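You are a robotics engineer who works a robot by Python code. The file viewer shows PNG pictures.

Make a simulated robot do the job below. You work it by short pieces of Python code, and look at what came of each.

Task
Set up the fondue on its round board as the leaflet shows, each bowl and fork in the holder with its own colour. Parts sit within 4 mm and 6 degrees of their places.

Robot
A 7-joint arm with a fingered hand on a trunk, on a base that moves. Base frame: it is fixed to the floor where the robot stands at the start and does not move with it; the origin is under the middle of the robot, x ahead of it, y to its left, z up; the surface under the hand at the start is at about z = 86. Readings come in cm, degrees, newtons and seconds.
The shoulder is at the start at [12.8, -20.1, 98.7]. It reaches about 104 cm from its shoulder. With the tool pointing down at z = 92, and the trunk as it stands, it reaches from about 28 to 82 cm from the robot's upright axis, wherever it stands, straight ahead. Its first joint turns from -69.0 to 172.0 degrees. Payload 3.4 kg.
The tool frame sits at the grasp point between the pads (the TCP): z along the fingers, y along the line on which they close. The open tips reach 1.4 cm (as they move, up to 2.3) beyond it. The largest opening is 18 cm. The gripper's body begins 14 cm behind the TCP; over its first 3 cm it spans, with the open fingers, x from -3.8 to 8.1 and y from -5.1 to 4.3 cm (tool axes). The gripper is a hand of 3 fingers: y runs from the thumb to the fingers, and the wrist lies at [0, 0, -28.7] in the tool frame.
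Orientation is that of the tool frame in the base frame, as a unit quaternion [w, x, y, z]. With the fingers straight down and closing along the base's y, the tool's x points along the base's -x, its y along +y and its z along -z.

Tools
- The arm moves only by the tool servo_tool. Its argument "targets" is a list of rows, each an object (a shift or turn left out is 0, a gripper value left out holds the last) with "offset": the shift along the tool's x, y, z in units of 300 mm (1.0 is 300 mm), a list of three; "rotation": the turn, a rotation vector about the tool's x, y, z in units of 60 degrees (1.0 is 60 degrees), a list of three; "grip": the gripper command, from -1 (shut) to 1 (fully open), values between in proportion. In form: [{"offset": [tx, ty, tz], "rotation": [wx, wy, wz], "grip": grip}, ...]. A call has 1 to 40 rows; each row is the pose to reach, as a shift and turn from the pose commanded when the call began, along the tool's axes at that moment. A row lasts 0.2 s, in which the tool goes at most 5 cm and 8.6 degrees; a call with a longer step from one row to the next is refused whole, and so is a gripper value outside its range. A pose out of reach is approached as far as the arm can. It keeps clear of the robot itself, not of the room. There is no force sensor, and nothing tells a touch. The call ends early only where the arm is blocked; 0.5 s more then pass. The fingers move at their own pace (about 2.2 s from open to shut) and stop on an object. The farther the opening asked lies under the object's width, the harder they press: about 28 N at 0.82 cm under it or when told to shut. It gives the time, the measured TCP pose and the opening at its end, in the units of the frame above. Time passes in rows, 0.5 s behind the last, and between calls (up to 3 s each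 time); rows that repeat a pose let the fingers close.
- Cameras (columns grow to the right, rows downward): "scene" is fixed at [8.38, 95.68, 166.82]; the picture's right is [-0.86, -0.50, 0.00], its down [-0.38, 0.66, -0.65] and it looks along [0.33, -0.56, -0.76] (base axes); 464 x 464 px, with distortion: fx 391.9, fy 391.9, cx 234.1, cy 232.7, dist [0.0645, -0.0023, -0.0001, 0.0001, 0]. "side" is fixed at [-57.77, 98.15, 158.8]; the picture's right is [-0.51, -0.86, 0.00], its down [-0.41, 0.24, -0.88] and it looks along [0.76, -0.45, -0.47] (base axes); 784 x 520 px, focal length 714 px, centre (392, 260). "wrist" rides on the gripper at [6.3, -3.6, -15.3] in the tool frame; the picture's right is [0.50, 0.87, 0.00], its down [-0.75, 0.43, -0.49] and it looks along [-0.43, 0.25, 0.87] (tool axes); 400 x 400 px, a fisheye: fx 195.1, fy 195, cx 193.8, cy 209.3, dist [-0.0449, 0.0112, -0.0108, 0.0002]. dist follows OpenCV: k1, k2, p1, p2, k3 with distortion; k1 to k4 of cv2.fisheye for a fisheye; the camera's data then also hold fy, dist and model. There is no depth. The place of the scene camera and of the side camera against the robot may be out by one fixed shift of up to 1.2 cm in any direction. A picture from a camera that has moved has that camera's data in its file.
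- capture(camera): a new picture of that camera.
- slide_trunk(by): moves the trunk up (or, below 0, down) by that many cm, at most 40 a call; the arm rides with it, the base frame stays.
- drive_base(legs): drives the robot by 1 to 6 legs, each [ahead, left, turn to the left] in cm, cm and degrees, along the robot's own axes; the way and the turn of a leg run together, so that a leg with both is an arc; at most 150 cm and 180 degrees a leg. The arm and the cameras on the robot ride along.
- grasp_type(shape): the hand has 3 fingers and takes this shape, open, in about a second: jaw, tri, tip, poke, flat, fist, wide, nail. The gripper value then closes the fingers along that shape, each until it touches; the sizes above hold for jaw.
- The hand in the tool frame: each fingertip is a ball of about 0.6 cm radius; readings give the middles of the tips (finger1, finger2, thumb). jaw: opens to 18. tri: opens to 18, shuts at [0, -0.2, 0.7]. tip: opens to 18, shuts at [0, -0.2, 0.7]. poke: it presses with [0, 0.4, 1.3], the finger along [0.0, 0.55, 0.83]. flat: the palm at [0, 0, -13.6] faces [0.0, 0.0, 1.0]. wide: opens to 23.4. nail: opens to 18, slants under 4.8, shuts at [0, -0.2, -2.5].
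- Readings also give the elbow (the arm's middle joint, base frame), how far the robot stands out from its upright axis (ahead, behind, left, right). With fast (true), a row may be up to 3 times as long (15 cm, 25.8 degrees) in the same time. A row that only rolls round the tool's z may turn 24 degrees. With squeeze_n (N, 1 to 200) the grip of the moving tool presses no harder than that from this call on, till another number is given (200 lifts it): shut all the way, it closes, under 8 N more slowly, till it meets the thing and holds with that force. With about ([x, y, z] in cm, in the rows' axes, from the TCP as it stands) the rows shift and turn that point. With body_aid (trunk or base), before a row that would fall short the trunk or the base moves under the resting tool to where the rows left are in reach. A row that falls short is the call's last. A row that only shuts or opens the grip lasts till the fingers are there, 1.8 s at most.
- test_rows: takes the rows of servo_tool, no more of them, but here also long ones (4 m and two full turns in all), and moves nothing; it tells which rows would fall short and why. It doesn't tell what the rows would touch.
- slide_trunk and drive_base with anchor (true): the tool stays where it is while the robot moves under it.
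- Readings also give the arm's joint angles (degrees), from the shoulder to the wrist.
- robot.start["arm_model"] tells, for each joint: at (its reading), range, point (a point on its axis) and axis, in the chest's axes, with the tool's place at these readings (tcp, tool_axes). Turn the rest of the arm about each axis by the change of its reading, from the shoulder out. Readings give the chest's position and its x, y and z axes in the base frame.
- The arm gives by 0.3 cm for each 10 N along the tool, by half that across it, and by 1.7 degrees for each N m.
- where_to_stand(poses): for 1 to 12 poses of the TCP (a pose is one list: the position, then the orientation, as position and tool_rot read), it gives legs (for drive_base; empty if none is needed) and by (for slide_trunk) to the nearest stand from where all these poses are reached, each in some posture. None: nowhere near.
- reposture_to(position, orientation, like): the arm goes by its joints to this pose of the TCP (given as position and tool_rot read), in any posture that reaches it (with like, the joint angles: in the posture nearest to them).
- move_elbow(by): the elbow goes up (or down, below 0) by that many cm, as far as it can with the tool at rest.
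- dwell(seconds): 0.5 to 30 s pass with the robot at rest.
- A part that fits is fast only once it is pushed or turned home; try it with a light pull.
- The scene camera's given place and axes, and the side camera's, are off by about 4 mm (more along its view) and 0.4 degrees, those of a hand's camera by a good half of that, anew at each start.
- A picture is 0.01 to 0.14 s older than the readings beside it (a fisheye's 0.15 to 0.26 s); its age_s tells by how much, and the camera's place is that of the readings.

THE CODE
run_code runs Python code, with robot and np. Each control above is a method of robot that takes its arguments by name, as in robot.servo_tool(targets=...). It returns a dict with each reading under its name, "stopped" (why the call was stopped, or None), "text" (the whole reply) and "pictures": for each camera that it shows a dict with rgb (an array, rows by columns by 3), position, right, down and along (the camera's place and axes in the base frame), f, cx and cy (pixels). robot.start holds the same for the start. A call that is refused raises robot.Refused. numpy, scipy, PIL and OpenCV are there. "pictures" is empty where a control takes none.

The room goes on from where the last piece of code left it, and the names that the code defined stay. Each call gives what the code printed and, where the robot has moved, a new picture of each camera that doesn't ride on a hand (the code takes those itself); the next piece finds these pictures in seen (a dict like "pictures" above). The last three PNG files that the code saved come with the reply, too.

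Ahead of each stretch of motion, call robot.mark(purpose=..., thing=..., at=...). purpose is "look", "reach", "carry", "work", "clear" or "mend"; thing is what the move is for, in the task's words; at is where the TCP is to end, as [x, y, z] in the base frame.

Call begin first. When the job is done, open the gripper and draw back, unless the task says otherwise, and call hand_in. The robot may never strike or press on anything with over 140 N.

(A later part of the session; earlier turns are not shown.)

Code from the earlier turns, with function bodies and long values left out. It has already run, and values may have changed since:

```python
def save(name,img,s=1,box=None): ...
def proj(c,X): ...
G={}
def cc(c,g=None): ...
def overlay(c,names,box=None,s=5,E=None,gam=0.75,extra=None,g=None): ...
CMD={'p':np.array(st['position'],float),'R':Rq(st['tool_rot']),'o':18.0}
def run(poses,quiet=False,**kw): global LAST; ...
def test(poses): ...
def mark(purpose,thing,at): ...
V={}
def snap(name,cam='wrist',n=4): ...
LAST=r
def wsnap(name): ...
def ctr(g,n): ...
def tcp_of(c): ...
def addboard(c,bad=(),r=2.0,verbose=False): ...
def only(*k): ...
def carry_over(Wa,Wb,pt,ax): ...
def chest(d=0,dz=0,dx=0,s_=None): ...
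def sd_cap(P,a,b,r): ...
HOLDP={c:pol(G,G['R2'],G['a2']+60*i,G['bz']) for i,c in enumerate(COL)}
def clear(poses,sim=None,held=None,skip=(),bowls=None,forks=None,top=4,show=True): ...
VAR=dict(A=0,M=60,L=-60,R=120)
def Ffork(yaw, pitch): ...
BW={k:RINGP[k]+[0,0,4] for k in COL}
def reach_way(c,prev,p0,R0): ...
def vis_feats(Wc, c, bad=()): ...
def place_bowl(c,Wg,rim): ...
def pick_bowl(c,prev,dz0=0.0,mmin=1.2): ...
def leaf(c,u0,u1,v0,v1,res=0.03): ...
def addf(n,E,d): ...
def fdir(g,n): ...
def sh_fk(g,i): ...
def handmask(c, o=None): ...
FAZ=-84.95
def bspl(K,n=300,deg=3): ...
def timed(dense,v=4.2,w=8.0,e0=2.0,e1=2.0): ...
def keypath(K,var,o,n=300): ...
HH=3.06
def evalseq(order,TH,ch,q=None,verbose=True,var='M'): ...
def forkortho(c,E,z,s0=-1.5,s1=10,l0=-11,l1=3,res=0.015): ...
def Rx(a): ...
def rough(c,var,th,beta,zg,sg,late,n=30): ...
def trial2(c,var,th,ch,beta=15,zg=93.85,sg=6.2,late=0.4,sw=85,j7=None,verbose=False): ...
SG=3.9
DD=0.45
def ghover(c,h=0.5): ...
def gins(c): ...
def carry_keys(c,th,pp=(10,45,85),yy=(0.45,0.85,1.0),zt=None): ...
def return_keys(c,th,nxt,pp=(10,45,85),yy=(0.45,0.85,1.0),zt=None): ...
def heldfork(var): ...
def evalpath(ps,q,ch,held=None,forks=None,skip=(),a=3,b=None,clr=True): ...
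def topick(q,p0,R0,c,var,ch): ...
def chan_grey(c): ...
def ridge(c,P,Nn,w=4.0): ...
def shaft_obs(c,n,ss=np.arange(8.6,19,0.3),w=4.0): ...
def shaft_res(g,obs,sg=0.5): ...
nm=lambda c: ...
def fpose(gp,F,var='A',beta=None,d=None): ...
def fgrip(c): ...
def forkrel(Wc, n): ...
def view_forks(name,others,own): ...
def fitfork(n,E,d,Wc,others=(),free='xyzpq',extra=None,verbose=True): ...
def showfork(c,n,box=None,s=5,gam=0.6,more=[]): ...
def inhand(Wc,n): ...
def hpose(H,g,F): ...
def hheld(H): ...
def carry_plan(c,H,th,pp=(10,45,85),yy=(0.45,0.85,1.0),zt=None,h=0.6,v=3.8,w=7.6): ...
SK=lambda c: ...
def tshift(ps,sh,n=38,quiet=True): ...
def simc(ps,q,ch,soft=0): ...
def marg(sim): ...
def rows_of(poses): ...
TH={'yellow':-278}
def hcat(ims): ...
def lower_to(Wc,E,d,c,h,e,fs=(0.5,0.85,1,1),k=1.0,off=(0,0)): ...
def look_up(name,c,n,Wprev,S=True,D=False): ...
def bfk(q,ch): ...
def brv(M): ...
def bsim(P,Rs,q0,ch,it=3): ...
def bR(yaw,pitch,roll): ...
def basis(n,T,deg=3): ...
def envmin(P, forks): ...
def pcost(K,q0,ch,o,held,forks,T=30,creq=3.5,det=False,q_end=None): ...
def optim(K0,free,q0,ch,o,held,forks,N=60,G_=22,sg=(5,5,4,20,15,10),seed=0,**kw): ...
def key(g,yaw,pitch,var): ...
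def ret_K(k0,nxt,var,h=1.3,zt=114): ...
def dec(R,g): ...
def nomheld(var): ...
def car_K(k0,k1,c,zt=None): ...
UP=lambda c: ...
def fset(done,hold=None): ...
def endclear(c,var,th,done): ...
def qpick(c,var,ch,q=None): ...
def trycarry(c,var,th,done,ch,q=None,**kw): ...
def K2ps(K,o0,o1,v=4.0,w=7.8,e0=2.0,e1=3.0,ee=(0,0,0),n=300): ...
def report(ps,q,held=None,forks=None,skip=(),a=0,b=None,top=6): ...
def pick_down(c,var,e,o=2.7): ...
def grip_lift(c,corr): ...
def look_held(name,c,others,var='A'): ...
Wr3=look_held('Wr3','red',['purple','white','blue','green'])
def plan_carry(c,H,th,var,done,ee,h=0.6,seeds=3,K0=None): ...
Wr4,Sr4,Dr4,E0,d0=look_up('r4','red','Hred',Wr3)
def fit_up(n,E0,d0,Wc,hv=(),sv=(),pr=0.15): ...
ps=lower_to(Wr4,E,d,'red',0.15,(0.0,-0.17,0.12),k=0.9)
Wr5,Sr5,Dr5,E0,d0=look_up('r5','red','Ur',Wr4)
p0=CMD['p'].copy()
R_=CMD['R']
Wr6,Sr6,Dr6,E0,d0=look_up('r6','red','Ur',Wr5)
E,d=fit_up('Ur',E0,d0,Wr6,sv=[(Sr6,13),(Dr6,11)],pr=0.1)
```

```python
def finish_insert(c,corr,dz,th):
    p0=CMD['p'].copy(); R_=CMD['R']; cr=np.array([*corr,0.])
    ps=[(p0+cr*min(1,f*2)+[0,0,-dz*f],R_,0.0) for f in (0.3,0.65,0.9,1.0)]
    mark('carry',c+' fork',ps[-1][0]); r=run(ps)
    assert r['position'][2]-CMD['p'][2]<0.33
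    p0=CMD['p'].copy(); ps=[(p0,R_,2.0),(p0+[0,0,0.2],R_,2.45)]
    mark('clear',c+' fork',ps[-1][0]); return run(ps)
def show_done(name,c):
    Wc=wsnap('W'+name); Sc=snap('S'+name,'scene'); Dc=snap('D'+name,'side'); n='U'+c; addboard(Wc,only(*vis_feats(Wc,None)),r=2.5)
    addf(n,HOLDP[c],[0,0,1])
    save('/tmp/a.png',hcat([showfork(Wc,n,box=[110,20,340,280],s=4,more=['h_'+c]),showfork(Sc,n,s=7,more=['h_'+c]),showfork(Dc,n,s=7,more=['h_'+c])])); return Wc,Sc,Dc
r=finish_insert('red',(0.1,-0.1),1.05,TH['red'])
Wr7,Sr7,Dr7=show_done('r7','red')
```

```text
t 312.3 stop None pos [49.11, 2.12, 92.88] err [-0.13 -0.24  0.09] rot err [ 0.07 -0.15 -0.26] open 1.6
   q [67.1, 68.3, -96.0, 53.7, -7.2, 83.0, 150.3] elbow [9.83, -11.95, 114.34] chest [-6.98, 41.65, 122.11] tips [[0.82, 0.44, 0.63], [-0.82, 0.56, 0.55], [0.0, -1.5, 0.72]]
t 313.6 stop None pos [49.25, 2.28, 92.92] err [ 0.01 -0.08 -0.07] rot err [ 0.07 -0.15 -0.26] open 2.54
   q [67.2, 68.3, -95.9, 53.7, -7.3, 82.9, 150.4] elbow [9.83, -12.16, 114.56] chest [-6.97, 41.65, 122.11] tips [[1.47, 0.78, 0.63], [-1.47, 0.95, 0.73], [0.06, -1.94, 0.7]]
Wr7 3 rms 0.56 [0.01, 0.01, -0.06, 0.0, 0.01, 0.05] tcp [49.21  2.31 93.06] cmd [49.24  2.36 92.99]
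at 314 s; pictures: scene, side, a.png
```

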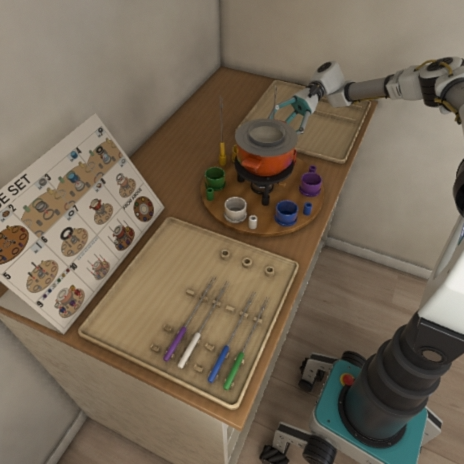

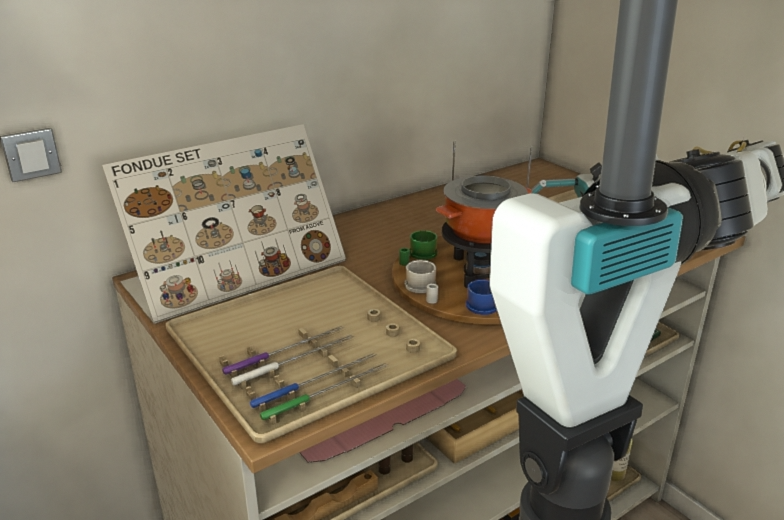

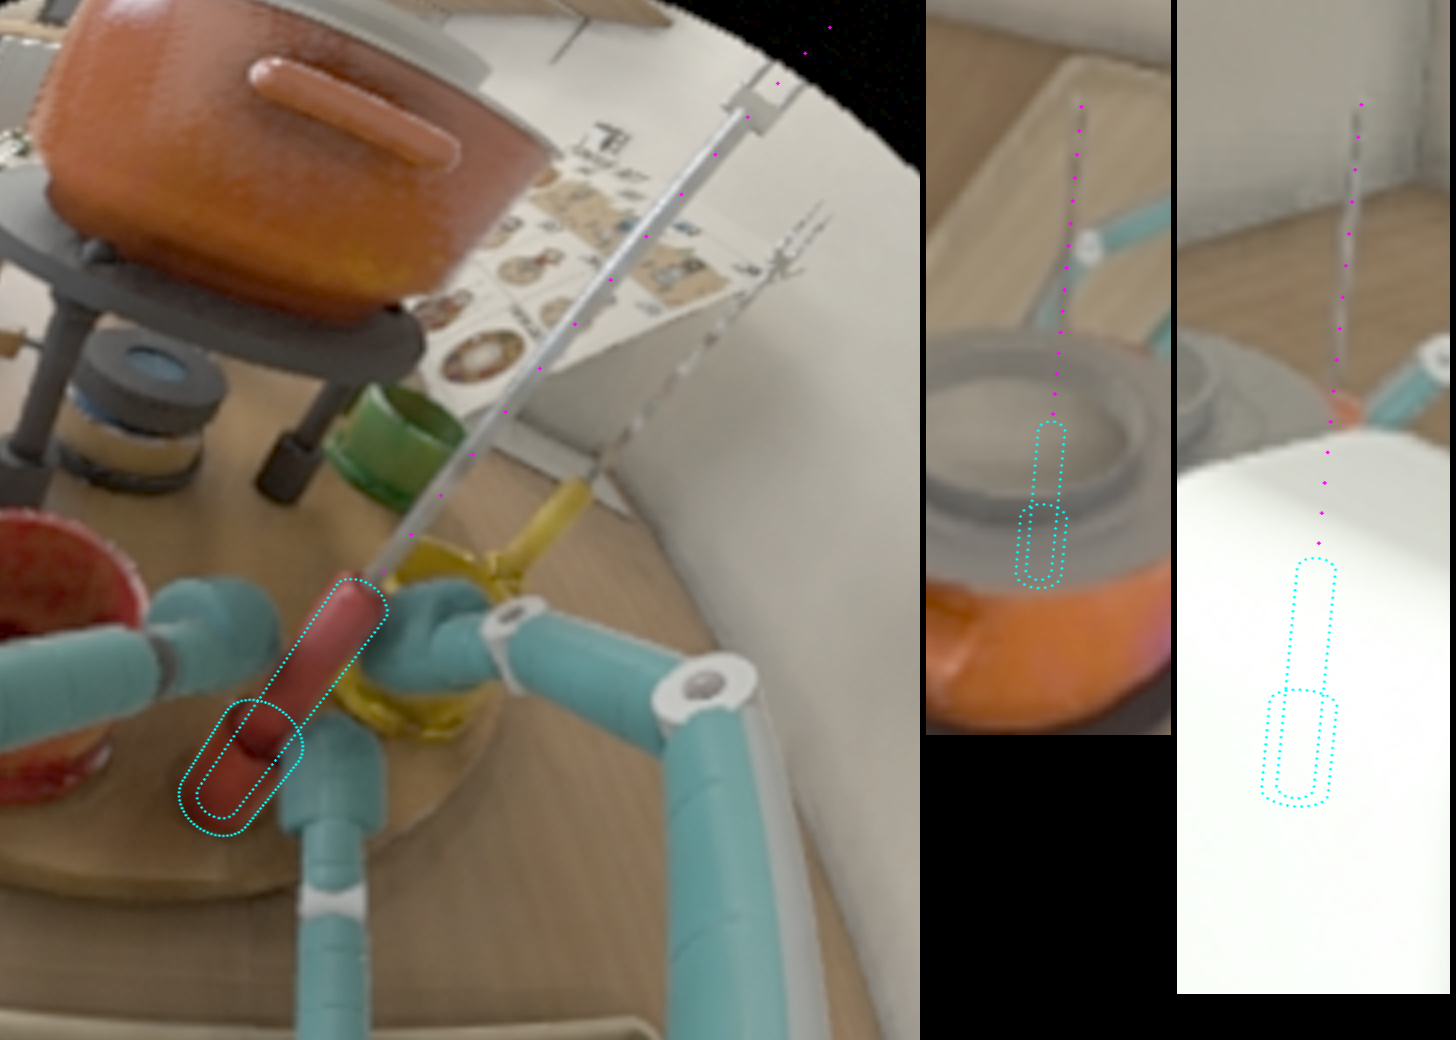

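```python
DONE=['yellow','red']
def plan_return(c,th,var0,nxt,var,ee=(0.05,-0.22,-0.08),seeds=3,zt=114,K0=None):
    q=np.array(LAST['joint angles']); k0=np.r_[CMD['p'],dec(CMD['R'],np.array([th,87,VAR[var0]],float))]; fk=fset(DONE); best=None
    for seed in range(seeds):
        K=ret_K(k0,nxt,var,zt=zt)
        if K0 is not None: K[2:6]=K0[2:6]
        K,s,qe,cst=optim(K,[2,3,4,5],q,chest(),2.7,None,fk,seed=seed,G_=30,sg=(4,4,3,15,12,6)); print(s)
        if best is None or cst<best[0]: best=(cst,K)
    K=best[1]; print(K.round()); ps=K2ps(K,2.45,2.7,ee=ee,e0=3.0,e1=4.0); ps=ps+[ps[-1]]
    report(ps,q,forks=fk,a=4,b=-5); print('test',test(ps))
    for p in ps[:5]: print(p[0].round(1),end=''); clear([p],bowls=BW,forks=fk,top=3)
    return K,ps
Kr,ps=plan_return('red',TH['red'],'A','purple','A')
```

```text
cost 50 rows 28 len 99 turn 210 m 12(J6) viol 0.4 jr 10 err 0.0 q [89, -4, -92, 73, -88, 73, 72]
cost 52 rows 28 len 101 turn 214 m 12(J6) viol 0.4 jr 10 err 0.0 q [89, -4, -92, 73, -88, 73, 72]
cost 52 rows 30 len 101 turn 224 m 11(J6) viol 0.4 jr 11 err 0.0 q [91, -4, -96, 73, -85, 71, 72]
[[  49.    2.   93. -284.   86.   -0.]
 [  49.   -1.   94. -284.   86.   -0.]
 [  51.   -8.  101. -280.   82.  -17.]
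 [  37.    6.  114. -263.   65.  -35.]
 [  32.   32.  110. -208.   36.  -38.]
 [  34.   56.  102. -143.   14.  -18.]
 [  37.   70.   94.  -85.    0.    0.]
 [  37.   70.   90.  -85.    0.    0.]]
rows 33 margin 12 J6 step 9.0 q [ 89.  -4. -92.  73. -88.  73.  72.]
   clear: f1-fred 3.5@1; f2-fred 3.5@3; f2-guard 3.8@7; th-guard 4.6@9; f2-pot 4.7@9; th-pot 5.1@8
test True
[49.1  1.8 93.2]   clear: th-fred 0.1@0; f1-fred 0.4@0; f2-hred 0.4@0
[48.9  0.1 94.2]   clear: th-fred 1.0@0; f1-fred 1.1@0; f2-fred 1.9@0
[48.9 -2.2 96.5]   clear: f1-fred 3.0@0; th-fred 3.2@0; f2-fred 4.1@0
[48.4 -3.6 99.6]   clear: f1-fred 4.0@0; th-fred 4.8@0; f2-fred 5.4@0
[ 47.1  -3.4 102.5]   clear: f1-fred 3.8@0; f2-fred 5.1@0; th-fred 5.4@0
at 314 s; pictures: scene, side
```

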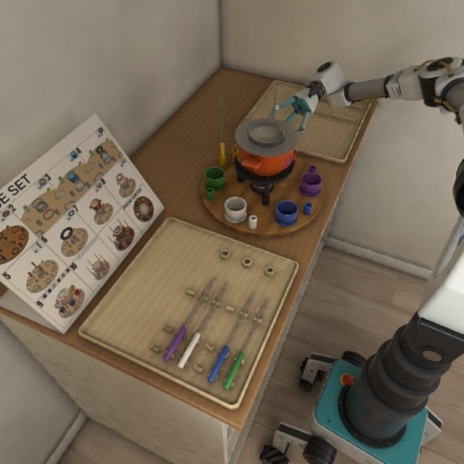

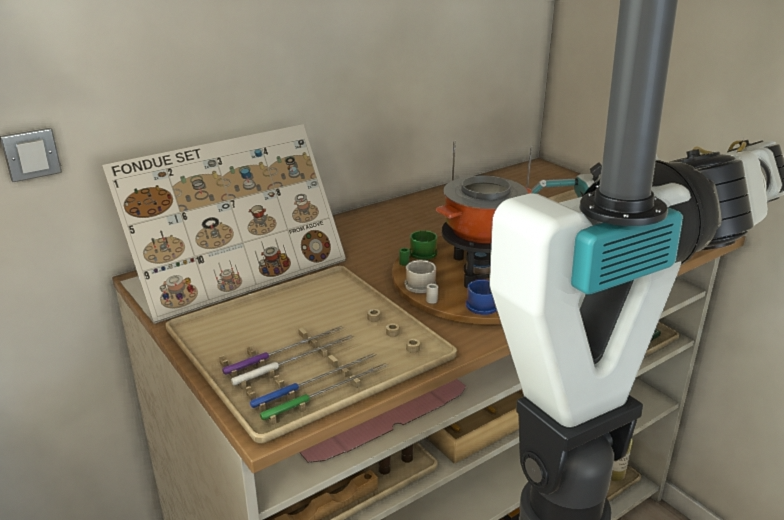

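```python
def reach_pick(c,var,ps,others,tag,e=(0.05,-0.2,0.0)):
    mark('reach',c+' fork',fpose(fgrip(c),Ffork(FAZ,0),var)[0])
    run(ps)
    Wc=view_forks('W'+tag+'0',others,c); print(tcp_of(Wc)[0].round(2),CMD['p'].round(2)); s,l,dp=forkrel(Wc,'F'+c)
    assert abs(s-SG)<0.4 and abs(abs(l)-DD)<0.25 and -1.7<dp<-0.8
    run(pick_down(c,var,e))
    Wc=view_forks('W'+tag+'1',others,c); print(tcp_of(Wc)[0].round(2),CMD['p'].round(2)); forkrel(Wc,'F'+c)
    save('/tmp/a.png',hcat([overlay(Wc,[f'fk_F{k}:h' for k in others+[c]],box=[90,90,300,300],s=5,gam=0.7)])); return Wc
Wp1=reach_pick('purple','A',ps,['white','blue','green'],'p')
```

```text
t 320.9 stop None pos [36.65, 70.33, 90.26] err [-0.   -0.17  0.22] rot err [-0.12 -0.06 -0.32] open 2.71
   q [90.5, -3.2, -93.0, 75.1, -87.5, 72.4, 72.6] elbow [32.98, 27.75, 119.95] chest [-6.87, 42.34, 121.82] tips [[1.73, 0.97, 0.72], [-1.76, 1.0, 0.72], [-0.01, -1.93, 0.71]]
Wp0t0 -0.01±0.02; Wp0t1 -0.03±0.04; Wp0t2 0.02±0.03; Wp0r0 -0.04±0.08; Wp0r1 -0.01±0.08; Wp0r2 0.01±0.06
med px [0.4]
[36.64 70.17 90.22] [36.65 70.5  90.04]
  s 4.01 lateral(right of fork) 0.52 deep -1.56 beta 14.8 yaw -0.2
t 322.0 stop None pos [36.65, 70.33, 88.67] err [-0.   -0.15  0.01] rot err [-0.12 -0.06 -0.32] open 2.72
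   q [89.2, -3.4, -93.8, 74.5, -88.4, 71.3, 72.2] elbow [32.96, 27.77, 119.09] chest [-6.87, 42.34, 121.82] tips [[1.59, 0.81, 0.71], [-1.76, 1.0, 0.72], [-0.01, -1.93, 0.71]]
Wp1t0 0.03±0.02; Wp1t1 -0.01±0.04; Wp1t2 -0.13±0.03; Wp1r0 -0.07±0.08; Wp1r1 0.10±0.08; Wp1r2 -0.03±0.06
med px [0.42]
[36.68 70.26 88.57] [36.65 70.48 88.66]
  s 3.93 lateral(right of fork) 0.47 deep 0.09 beta 14.8 yaw -0.3
at 322 s; pictures: scene, side, a.png
```

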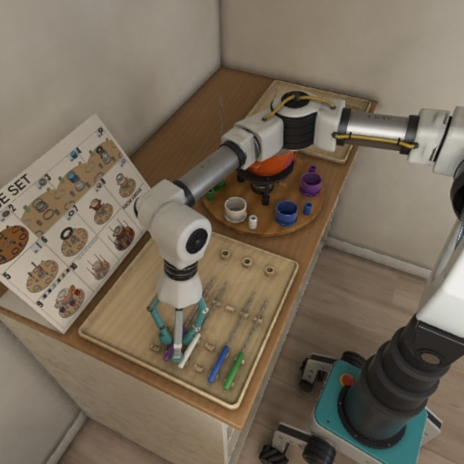

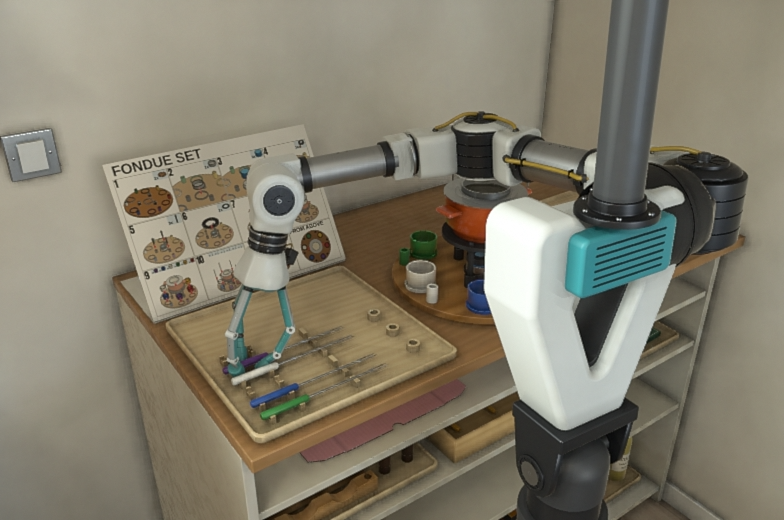

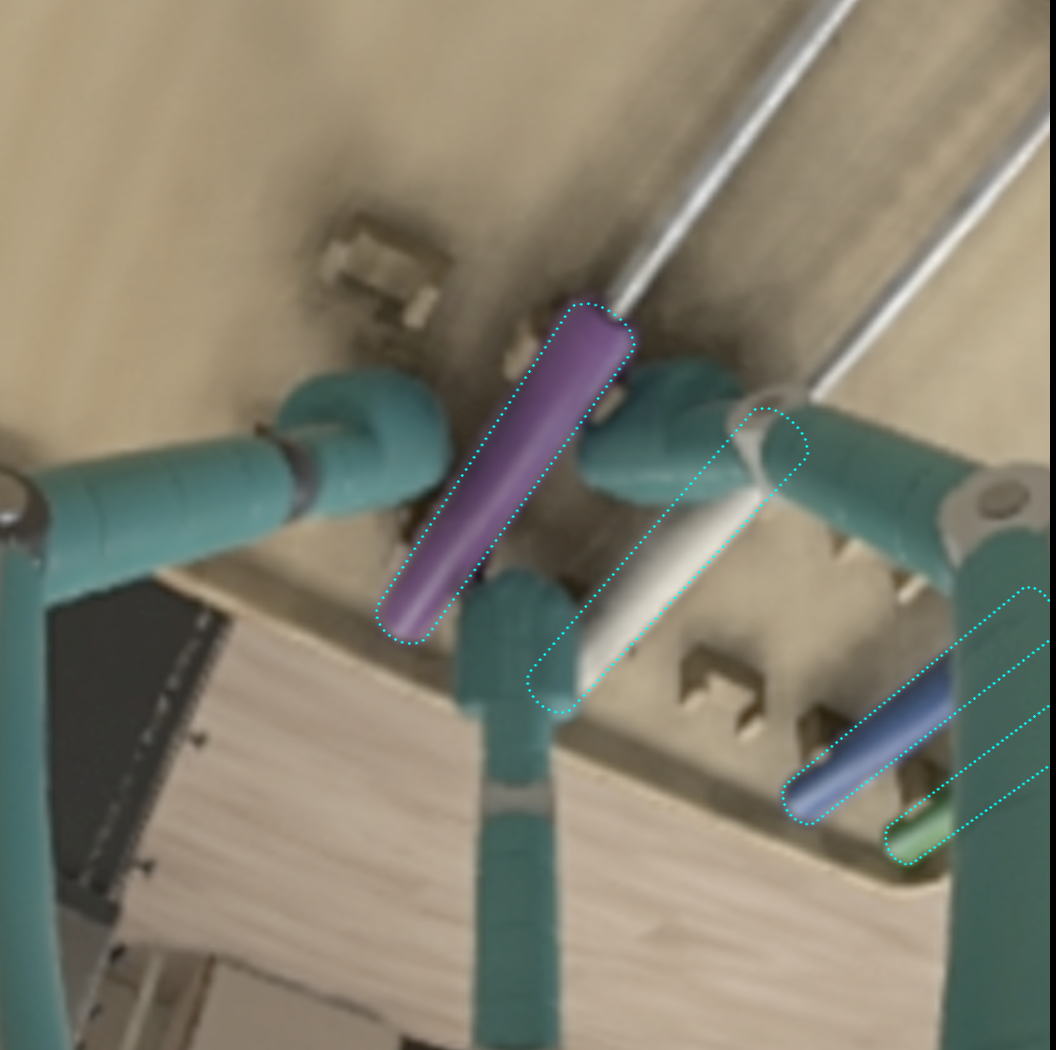

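```python
def grip_lift(c,corr):
    p0=CMD['p']+np.array(corr); R_=CMD['R']
    r=run([(p0,R_,2.2),(p0,R_,0.0)],squeeze_n=6)
    assert 0.9<r['opening']<1.9
    mark('carry',c+' fork',ghover(c))
    return run([(p0+[0,0,h],R_,0.0) for h in (0.4,1.2,1.8,2.0,2.0)])
r=grip_lift('purple',(0.03,0,0.05))
Wp3=look_held('Wp3','purple',['white','blue','green'])
save('/tmp/b.png',hcat([overlay(Wr3,[],box=[150,140,250,240],s=8,gam=0.6),overlay(Wp3,[],box=[150,140,250,240],s=8,gam=0.6)]))
save('/tmp/c.png',hcat([showfork(Wp3,'Hpurple',box=[130,30,350,250],s=4),showfork(V['SWp3'],'Hpurple',s=7),showfork(V['DWp3'],'Hpurple',s=5)]))
```

```text
t 323.2 stop None pos [36.63, 70.34, 88.66] err [-0.05 -0.14 -0.05] rot err [-0.12 -0.06 -0.32] open 1.81
   q [89.2, -3.4, -93.8, 74.5, -88.4, 71.3, 72.3] elbow [32.91, 27.54, 119.16] chest [-6.87, 42.35, 121.82] tips [[0.83, 0.57, 0.64], [-0.77, 0.53, 0.45], [0.01, -1.47, 0.62]]
t 324.4 stop None pos [36.46, 70.22, 90.74] err [-0.22 -0.26  0.03] rot err [-0.12 -0.06 -0.32] open 1.8
   q [90.7, -3.3, -92.7, 75.0, -87.3, 72.7, 72.7] elbow [32.83, 27.71, 120.01] chest [-6.87, 42.35, 121.82] tips [[0.78, 0.5, 0.62], [-0.77, 0.53, 0.45], [-0.04, -1.53, 0.65]]
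Wp3t0 0.10±0.02; Wp3t1 0.04±0.06; Wp3t2 -0.26±0.04; Wp3r0 -0.10±0.08; Wp3r1 0.13±0.09; Wp3r2 0.03±0.07
med px [0.25]
Hpurplex 36.63±0.02; Hpurpley 74.23±0.04; Hpurplez 89.77±0.04; Hpurplep -0.18±0.01; Hpurpleq 0.11±0.03
med px [0.42, 0.46, 0.18]
[36.63 74.23 89.77] [ 0.106 -0.994  0.011] lying [36.79 74.4  87.95] [ 0.088 -0.996  0.   ]
  s 3.77 lateral(right of fork) 0.47 deep 0.16 beta 15.4 yaw -1.4
at 324 s; pictures: scene, side, b.png
```

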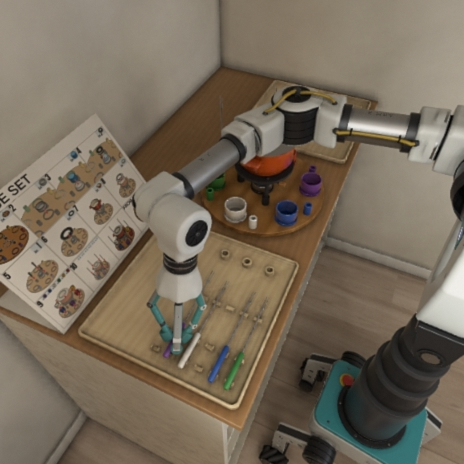

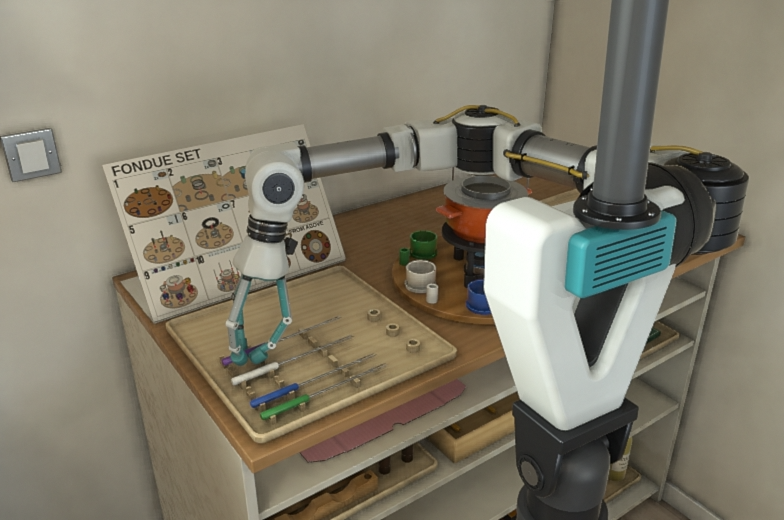

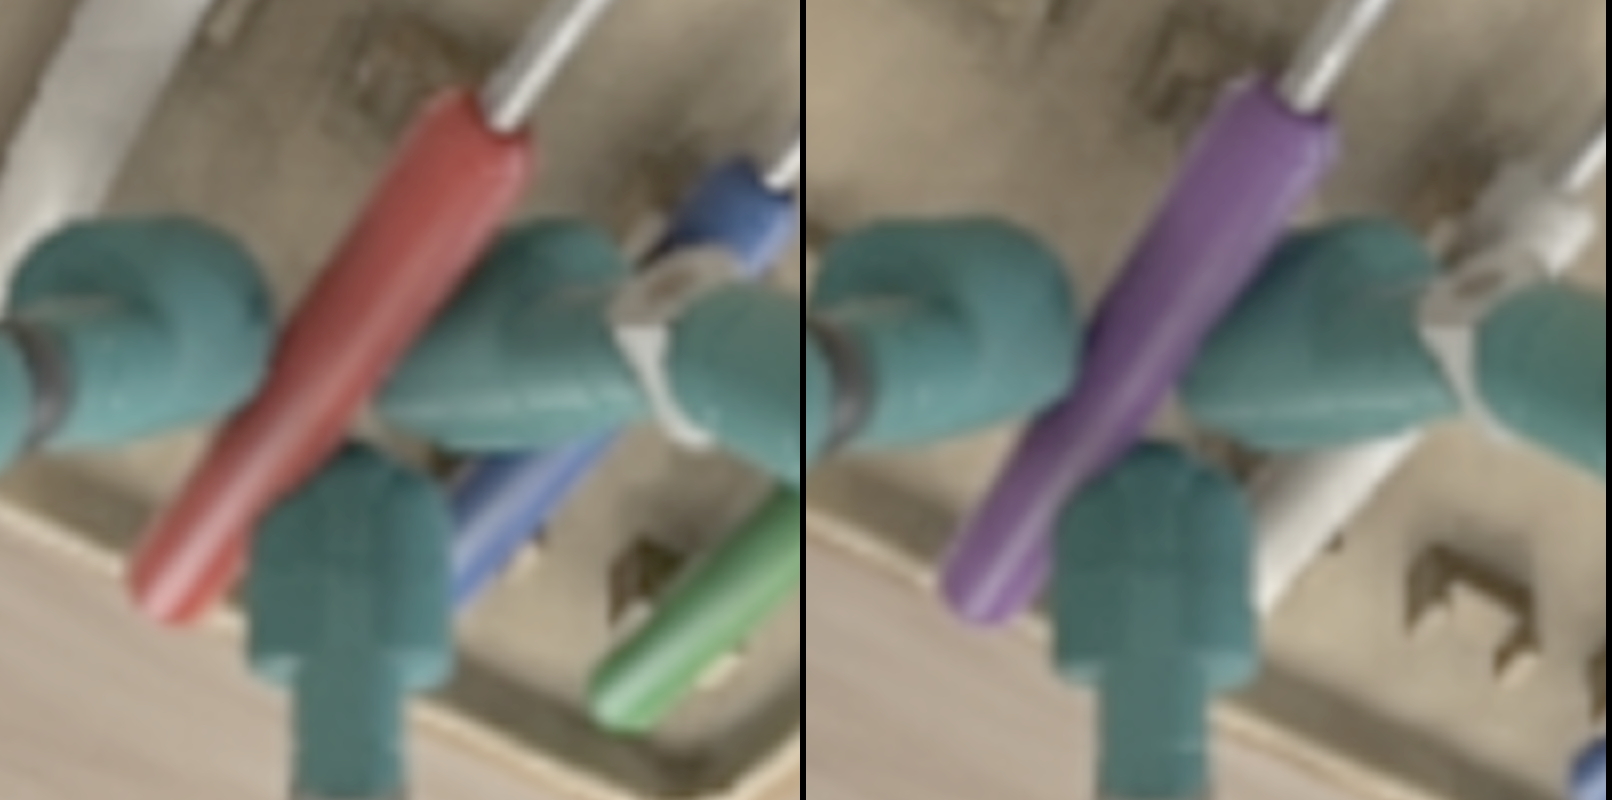

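```python
H=inhand(Wp3,'Hpurple'); TH['purple']=-292
print(endclear('purple','A',TH['purple'],DONE))
Kc,ps=plan_carry('purple',H,TH['purple'],'A',DONE,(-0.05,-0.15,0.1))
```

```text
(np.float64(1.8831473121515776), 'f2-board 1.9@1; th-bpurple 2.2@1')
cost 41 rows 28 len 79 turn 217 m 15(J6) viol 0.0 jr 10 err 0.0 q [79, 98, -116, 97, -2, 65, 144]
cost 41 rows 29 len 78 turn 219 m 17(J6) viol 0.0 jr 11 err 0.0 q [82, 99, -118, 96, -3, 65, 145]
cost 41 rows 28 len 78 turn 218 m 16(J6) viol 0.0 jr 10 err 0.0 q [80, 99, -117, 97, -2, 65, 144]
[[  37.   70.   91.  -85.    0.    0.]
 [  37.   70.   94.  -85.    0.    0.]
 [  34.   60.  100. -124.   13.  -11.]
 [  30.   42.  107. -181.   32.  -29.]
 [  27.   24.  110. -233.   56.  -35.]
 [  29.   10.  105. -269.   79.  -21.]
 [  34.    5.   99. -292.   90.    1.]
 [  34.    5.   95. -292.   90.    1.]]
rows 34 margin 15 J6 step 9.0 q [  79.   98. -116.   97.   -2.   64.  144.]
   clear: f2-guard 3.4@19; f2-pot 3.9@19; held-bpurple 4.6@26; held-hpurple 5.2@26; held-guard 5.7@18; f1-guard 6.0@23
test True
at 324 s; pictures: scene, side
```

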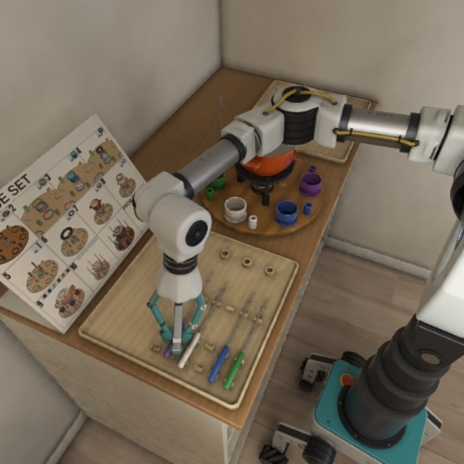

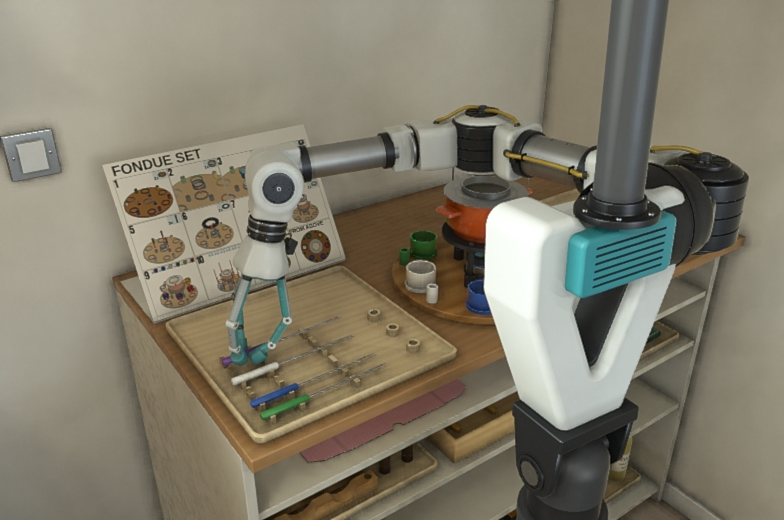

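```python
def selfclear(ps,H):
    sim=simc(ps,np.array(LAST['joint angles']),chest()); hp=hheld(H)[0]; m=[]
    for (p,R,o),s_ in zip(ps,sim):
        X=hp@R.T+p; J=s_[2]; c0=chest()[1]
        m.append((sd_cap(X,J[1],J[3],8).min(),sd_cap(X,J[3],J[5],6).min(),sd_cap(X,c0-[0,0,40],c0+[0,0,60],14).min()))
    m=np.min(m,0); print('  own body',m.round(1)); return m.min()
assert selfclear(ps,H)>4
def carry_look(c,ps,Wprev,tag,hv='',sv=''):
    mark('carry',c+' fork',ps[-1][0]); run(ps)
    return look_fit(c,Wprev,'H'+c,tag,hv,sv,0.15)
def look_fit(c,Wprev,n0,tag,hv='',sv='',pr=0.1):
    Wc,Sc,Dc,E0,d0=look_up(tag,c,n0,Wprev); vs=dict(S=Sc,D=Dc); n='U'+c
    E,d=fit_up(n,E0,d0,Wc,hv=[vs[k] for k in hv],sv=[(vs[k],11) for k in sv],pr=pr); print('  end off',(E-HOLDP[c]-[0,0,HH]).round(2),'grip point off',(E+d*SG-HOLDP[c])[:2].round(2))
    save('/tmp/a.png',hcat([showfork(Wc,n,s=4,box=[110,20,340,280],more=['h_'+c,'hi_'+c]),showfork(Sc,n,s=7,more=['h_'+c]),showfork(Dc,n,s=7,more=['h_'+c])]))
    u=proj(cc(Wc),HOLDP[c]+[0,0,HH])[0].astype(int); bx=[u[0]-30,u[1]-30,u[0]+30,u[1]+30]; v=proj(cc(Sc),HOLDP[c]+[0,0,HH])[0].astype(int)
    save('/tmp/b.png',hcat([overlay(Wc,[],box=bx,s=12,gam=0.55),overlay(Wc,[f'fk_{n}:h','h_'+c,'hi_'+c],box=bx,s=12,gam=0.55),overlay(Sc,[],box=[v[0]-12,v[1]-22,v[0]+12,v[1]+14],s=20,gam=0.6)]))
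    return Wc,E,d
Wp4,E,d=carry_look('purple',ps,Wp3,'p4',hv='',sv='S')
```

```text
own body [11.  18.7 11.7]
t 332.3 stop None pos [33.56, 5.29, 95.03] err [-0.   -0.22 -0.09] rot err [-0.1  -0.37  0.  ] open 1.77
   q [72.8, 98.0, -110.8, 97.5, -0.9, 63.2, 142.6] elbow [-8.27, -16.21, 121.57] chest [-7.05, 41.65, 121.89] tips [[0.78, 0.5, 0.62], [-0.83, 0.39, 0.5], [-0.04, -1.53, 0.65]]
Wp4 6 rms 0.43 [0.03, 0.01, 0.0, 0.03, -0.03, -0.01] tcp [33.54  5.29 95.08] cmd [33.56  5.51 95.12]
  carry [33.32  5.97 91.11] [-0.003  0.001  1.   ]
Upurplex 33.36±0.05; Upurpley 6.10±0.07; Upurplez 91.06±0.05; Upurplep 0.07±0.05; Upurpleq -0.01±0.08
med px [0.68]
  end [33.36  6.1  91.06] dir [-0.01 -0.    1.  ] [32, 5]
  s 3.82 lateral(right of fork) 0.50 deep 0.04 beta 15.6 yaw -1.7
  end off [0.08 0.06 0.41] grip point off [0.05 0.06]
at 332 s; pictures: scene, side, a.png, b.png
```

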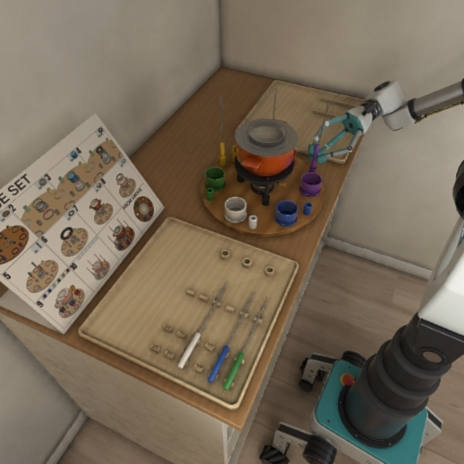

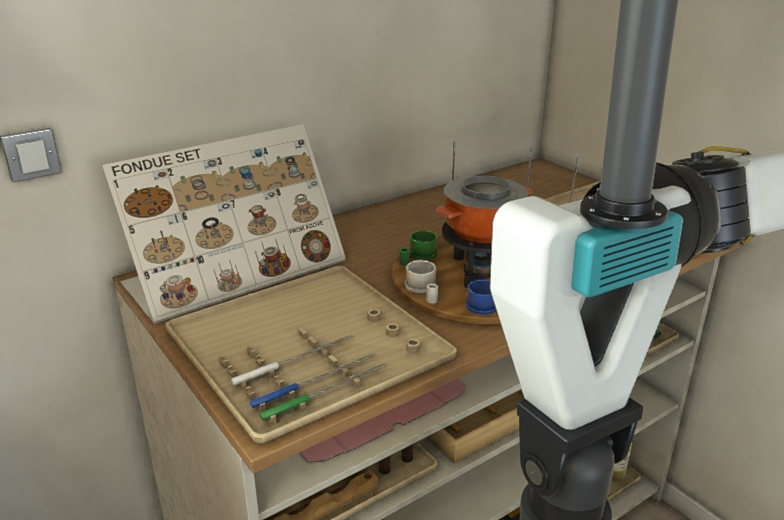

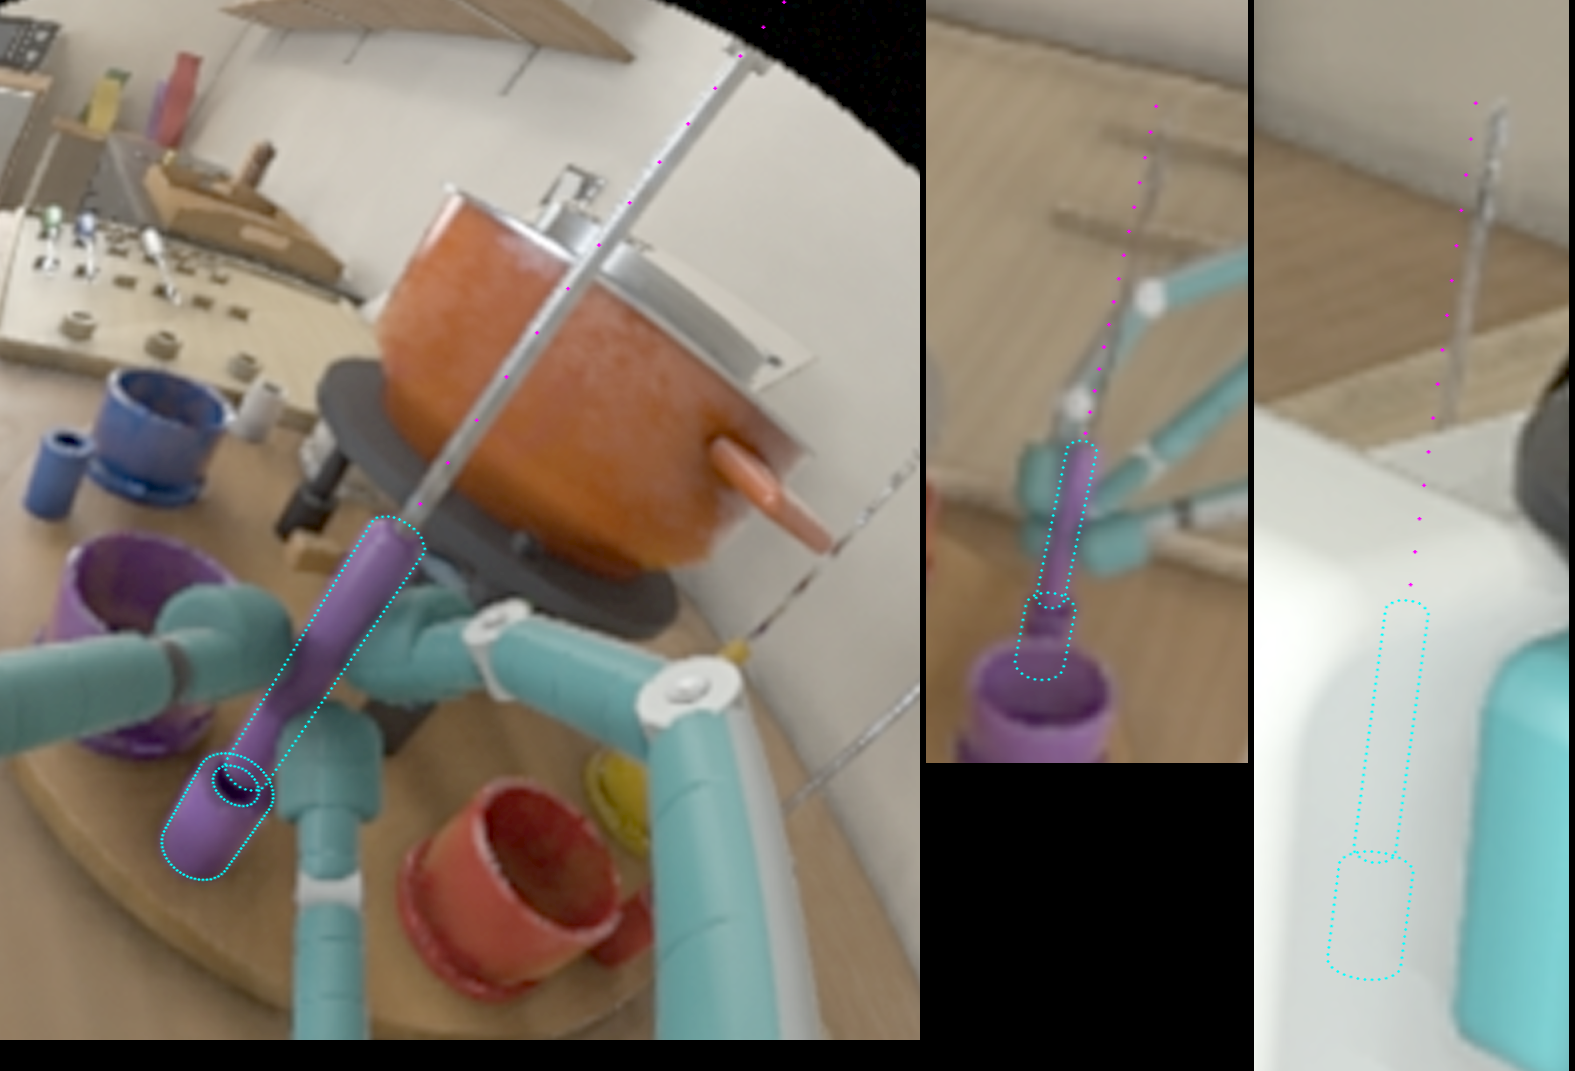

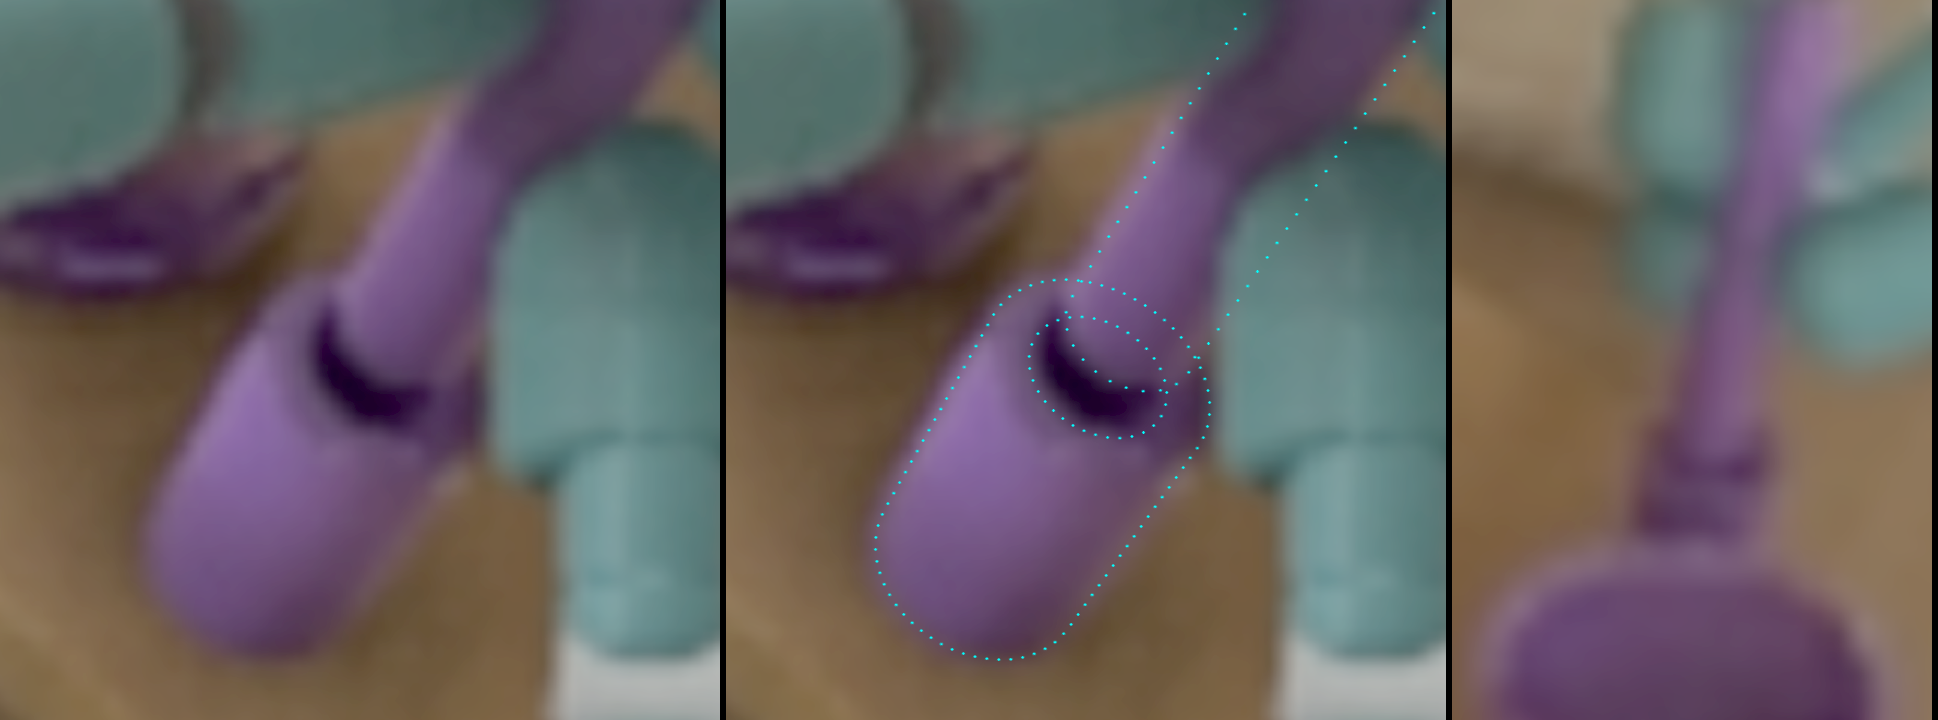

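```python
Sp4,Dp4=V['Sp4'],V['Dp4']; E0,d0=carry_over(Wp3,Wp4,ctr(G,'Hpurple'),fdir(G,'Hpurple')); g0=E0+d0*SG; d1=np.array([-0.02,-0.025,1]); d1/=np.linalg.norm(d1)
E,d=fit_up('Upurple',g0-d1*SG,d1,Wp4,hv=[Sp4],sv=[(Dp4,13.5)]); print((E-HOLDP['purple']-[0,0,HH]).round(2))
def shows(c,Wc,Sc,Dc):
    n='U'+c
    save('/tmp/a.png',hcat([showfork(Wc,n,s=4,box=[110,20,340,280],more=['h_'+c,'hi_'+c]),showfork(Sc,n,s=9,more=['h_'+c]),showfork(Dc,n,s=7,more=['h_'+c])]))
    u=proj(cc(Wc),HOLDP[c]+[0,0,HH])[0].astype(int); bx=[u[0]-30,u[1]-30,u[0]+30,u[1]+30]; v=proj(cc(Sc),HOLDP[c]+[0,0,HH])[0].astype(int)
    save('/tmp/b.png',hcat([overlay(Wc,[],box=bx,s=12,gam=0.55),overlay(Wc,[f'fk_{n}:h','h_'+c,'hi_'+c],box=bx,s=12,gam=0.55),overlay(Sc,[f'fk_{n}:h','h_'+c,'hi_'+c],box=[v[0]-12,v[1]-22,v[0]+12,v[1]+14],s=20,gam=0.6)]))
shows('purple',Wp4,Sp4,Dp4)
```

```text
Upurplex 33.38±0.04; Upurpley 6.13±0.06; Upurplez 91.12±0.04; Upurplep 0.07±0.03; Upurpleq -0.01±0.04
med px [0.59, 0.16]
  end [33.38  6.13 91.12] dir [-0.027 -0.026  0.999] [31, 13, 18]
  s 3.76 lateral(right of fork) 0.52 deep 0.12 beta 17.3 yaw -2.1
[0.1  0.09 0.46]
at 332 s; pictures: a.png, b.png
```

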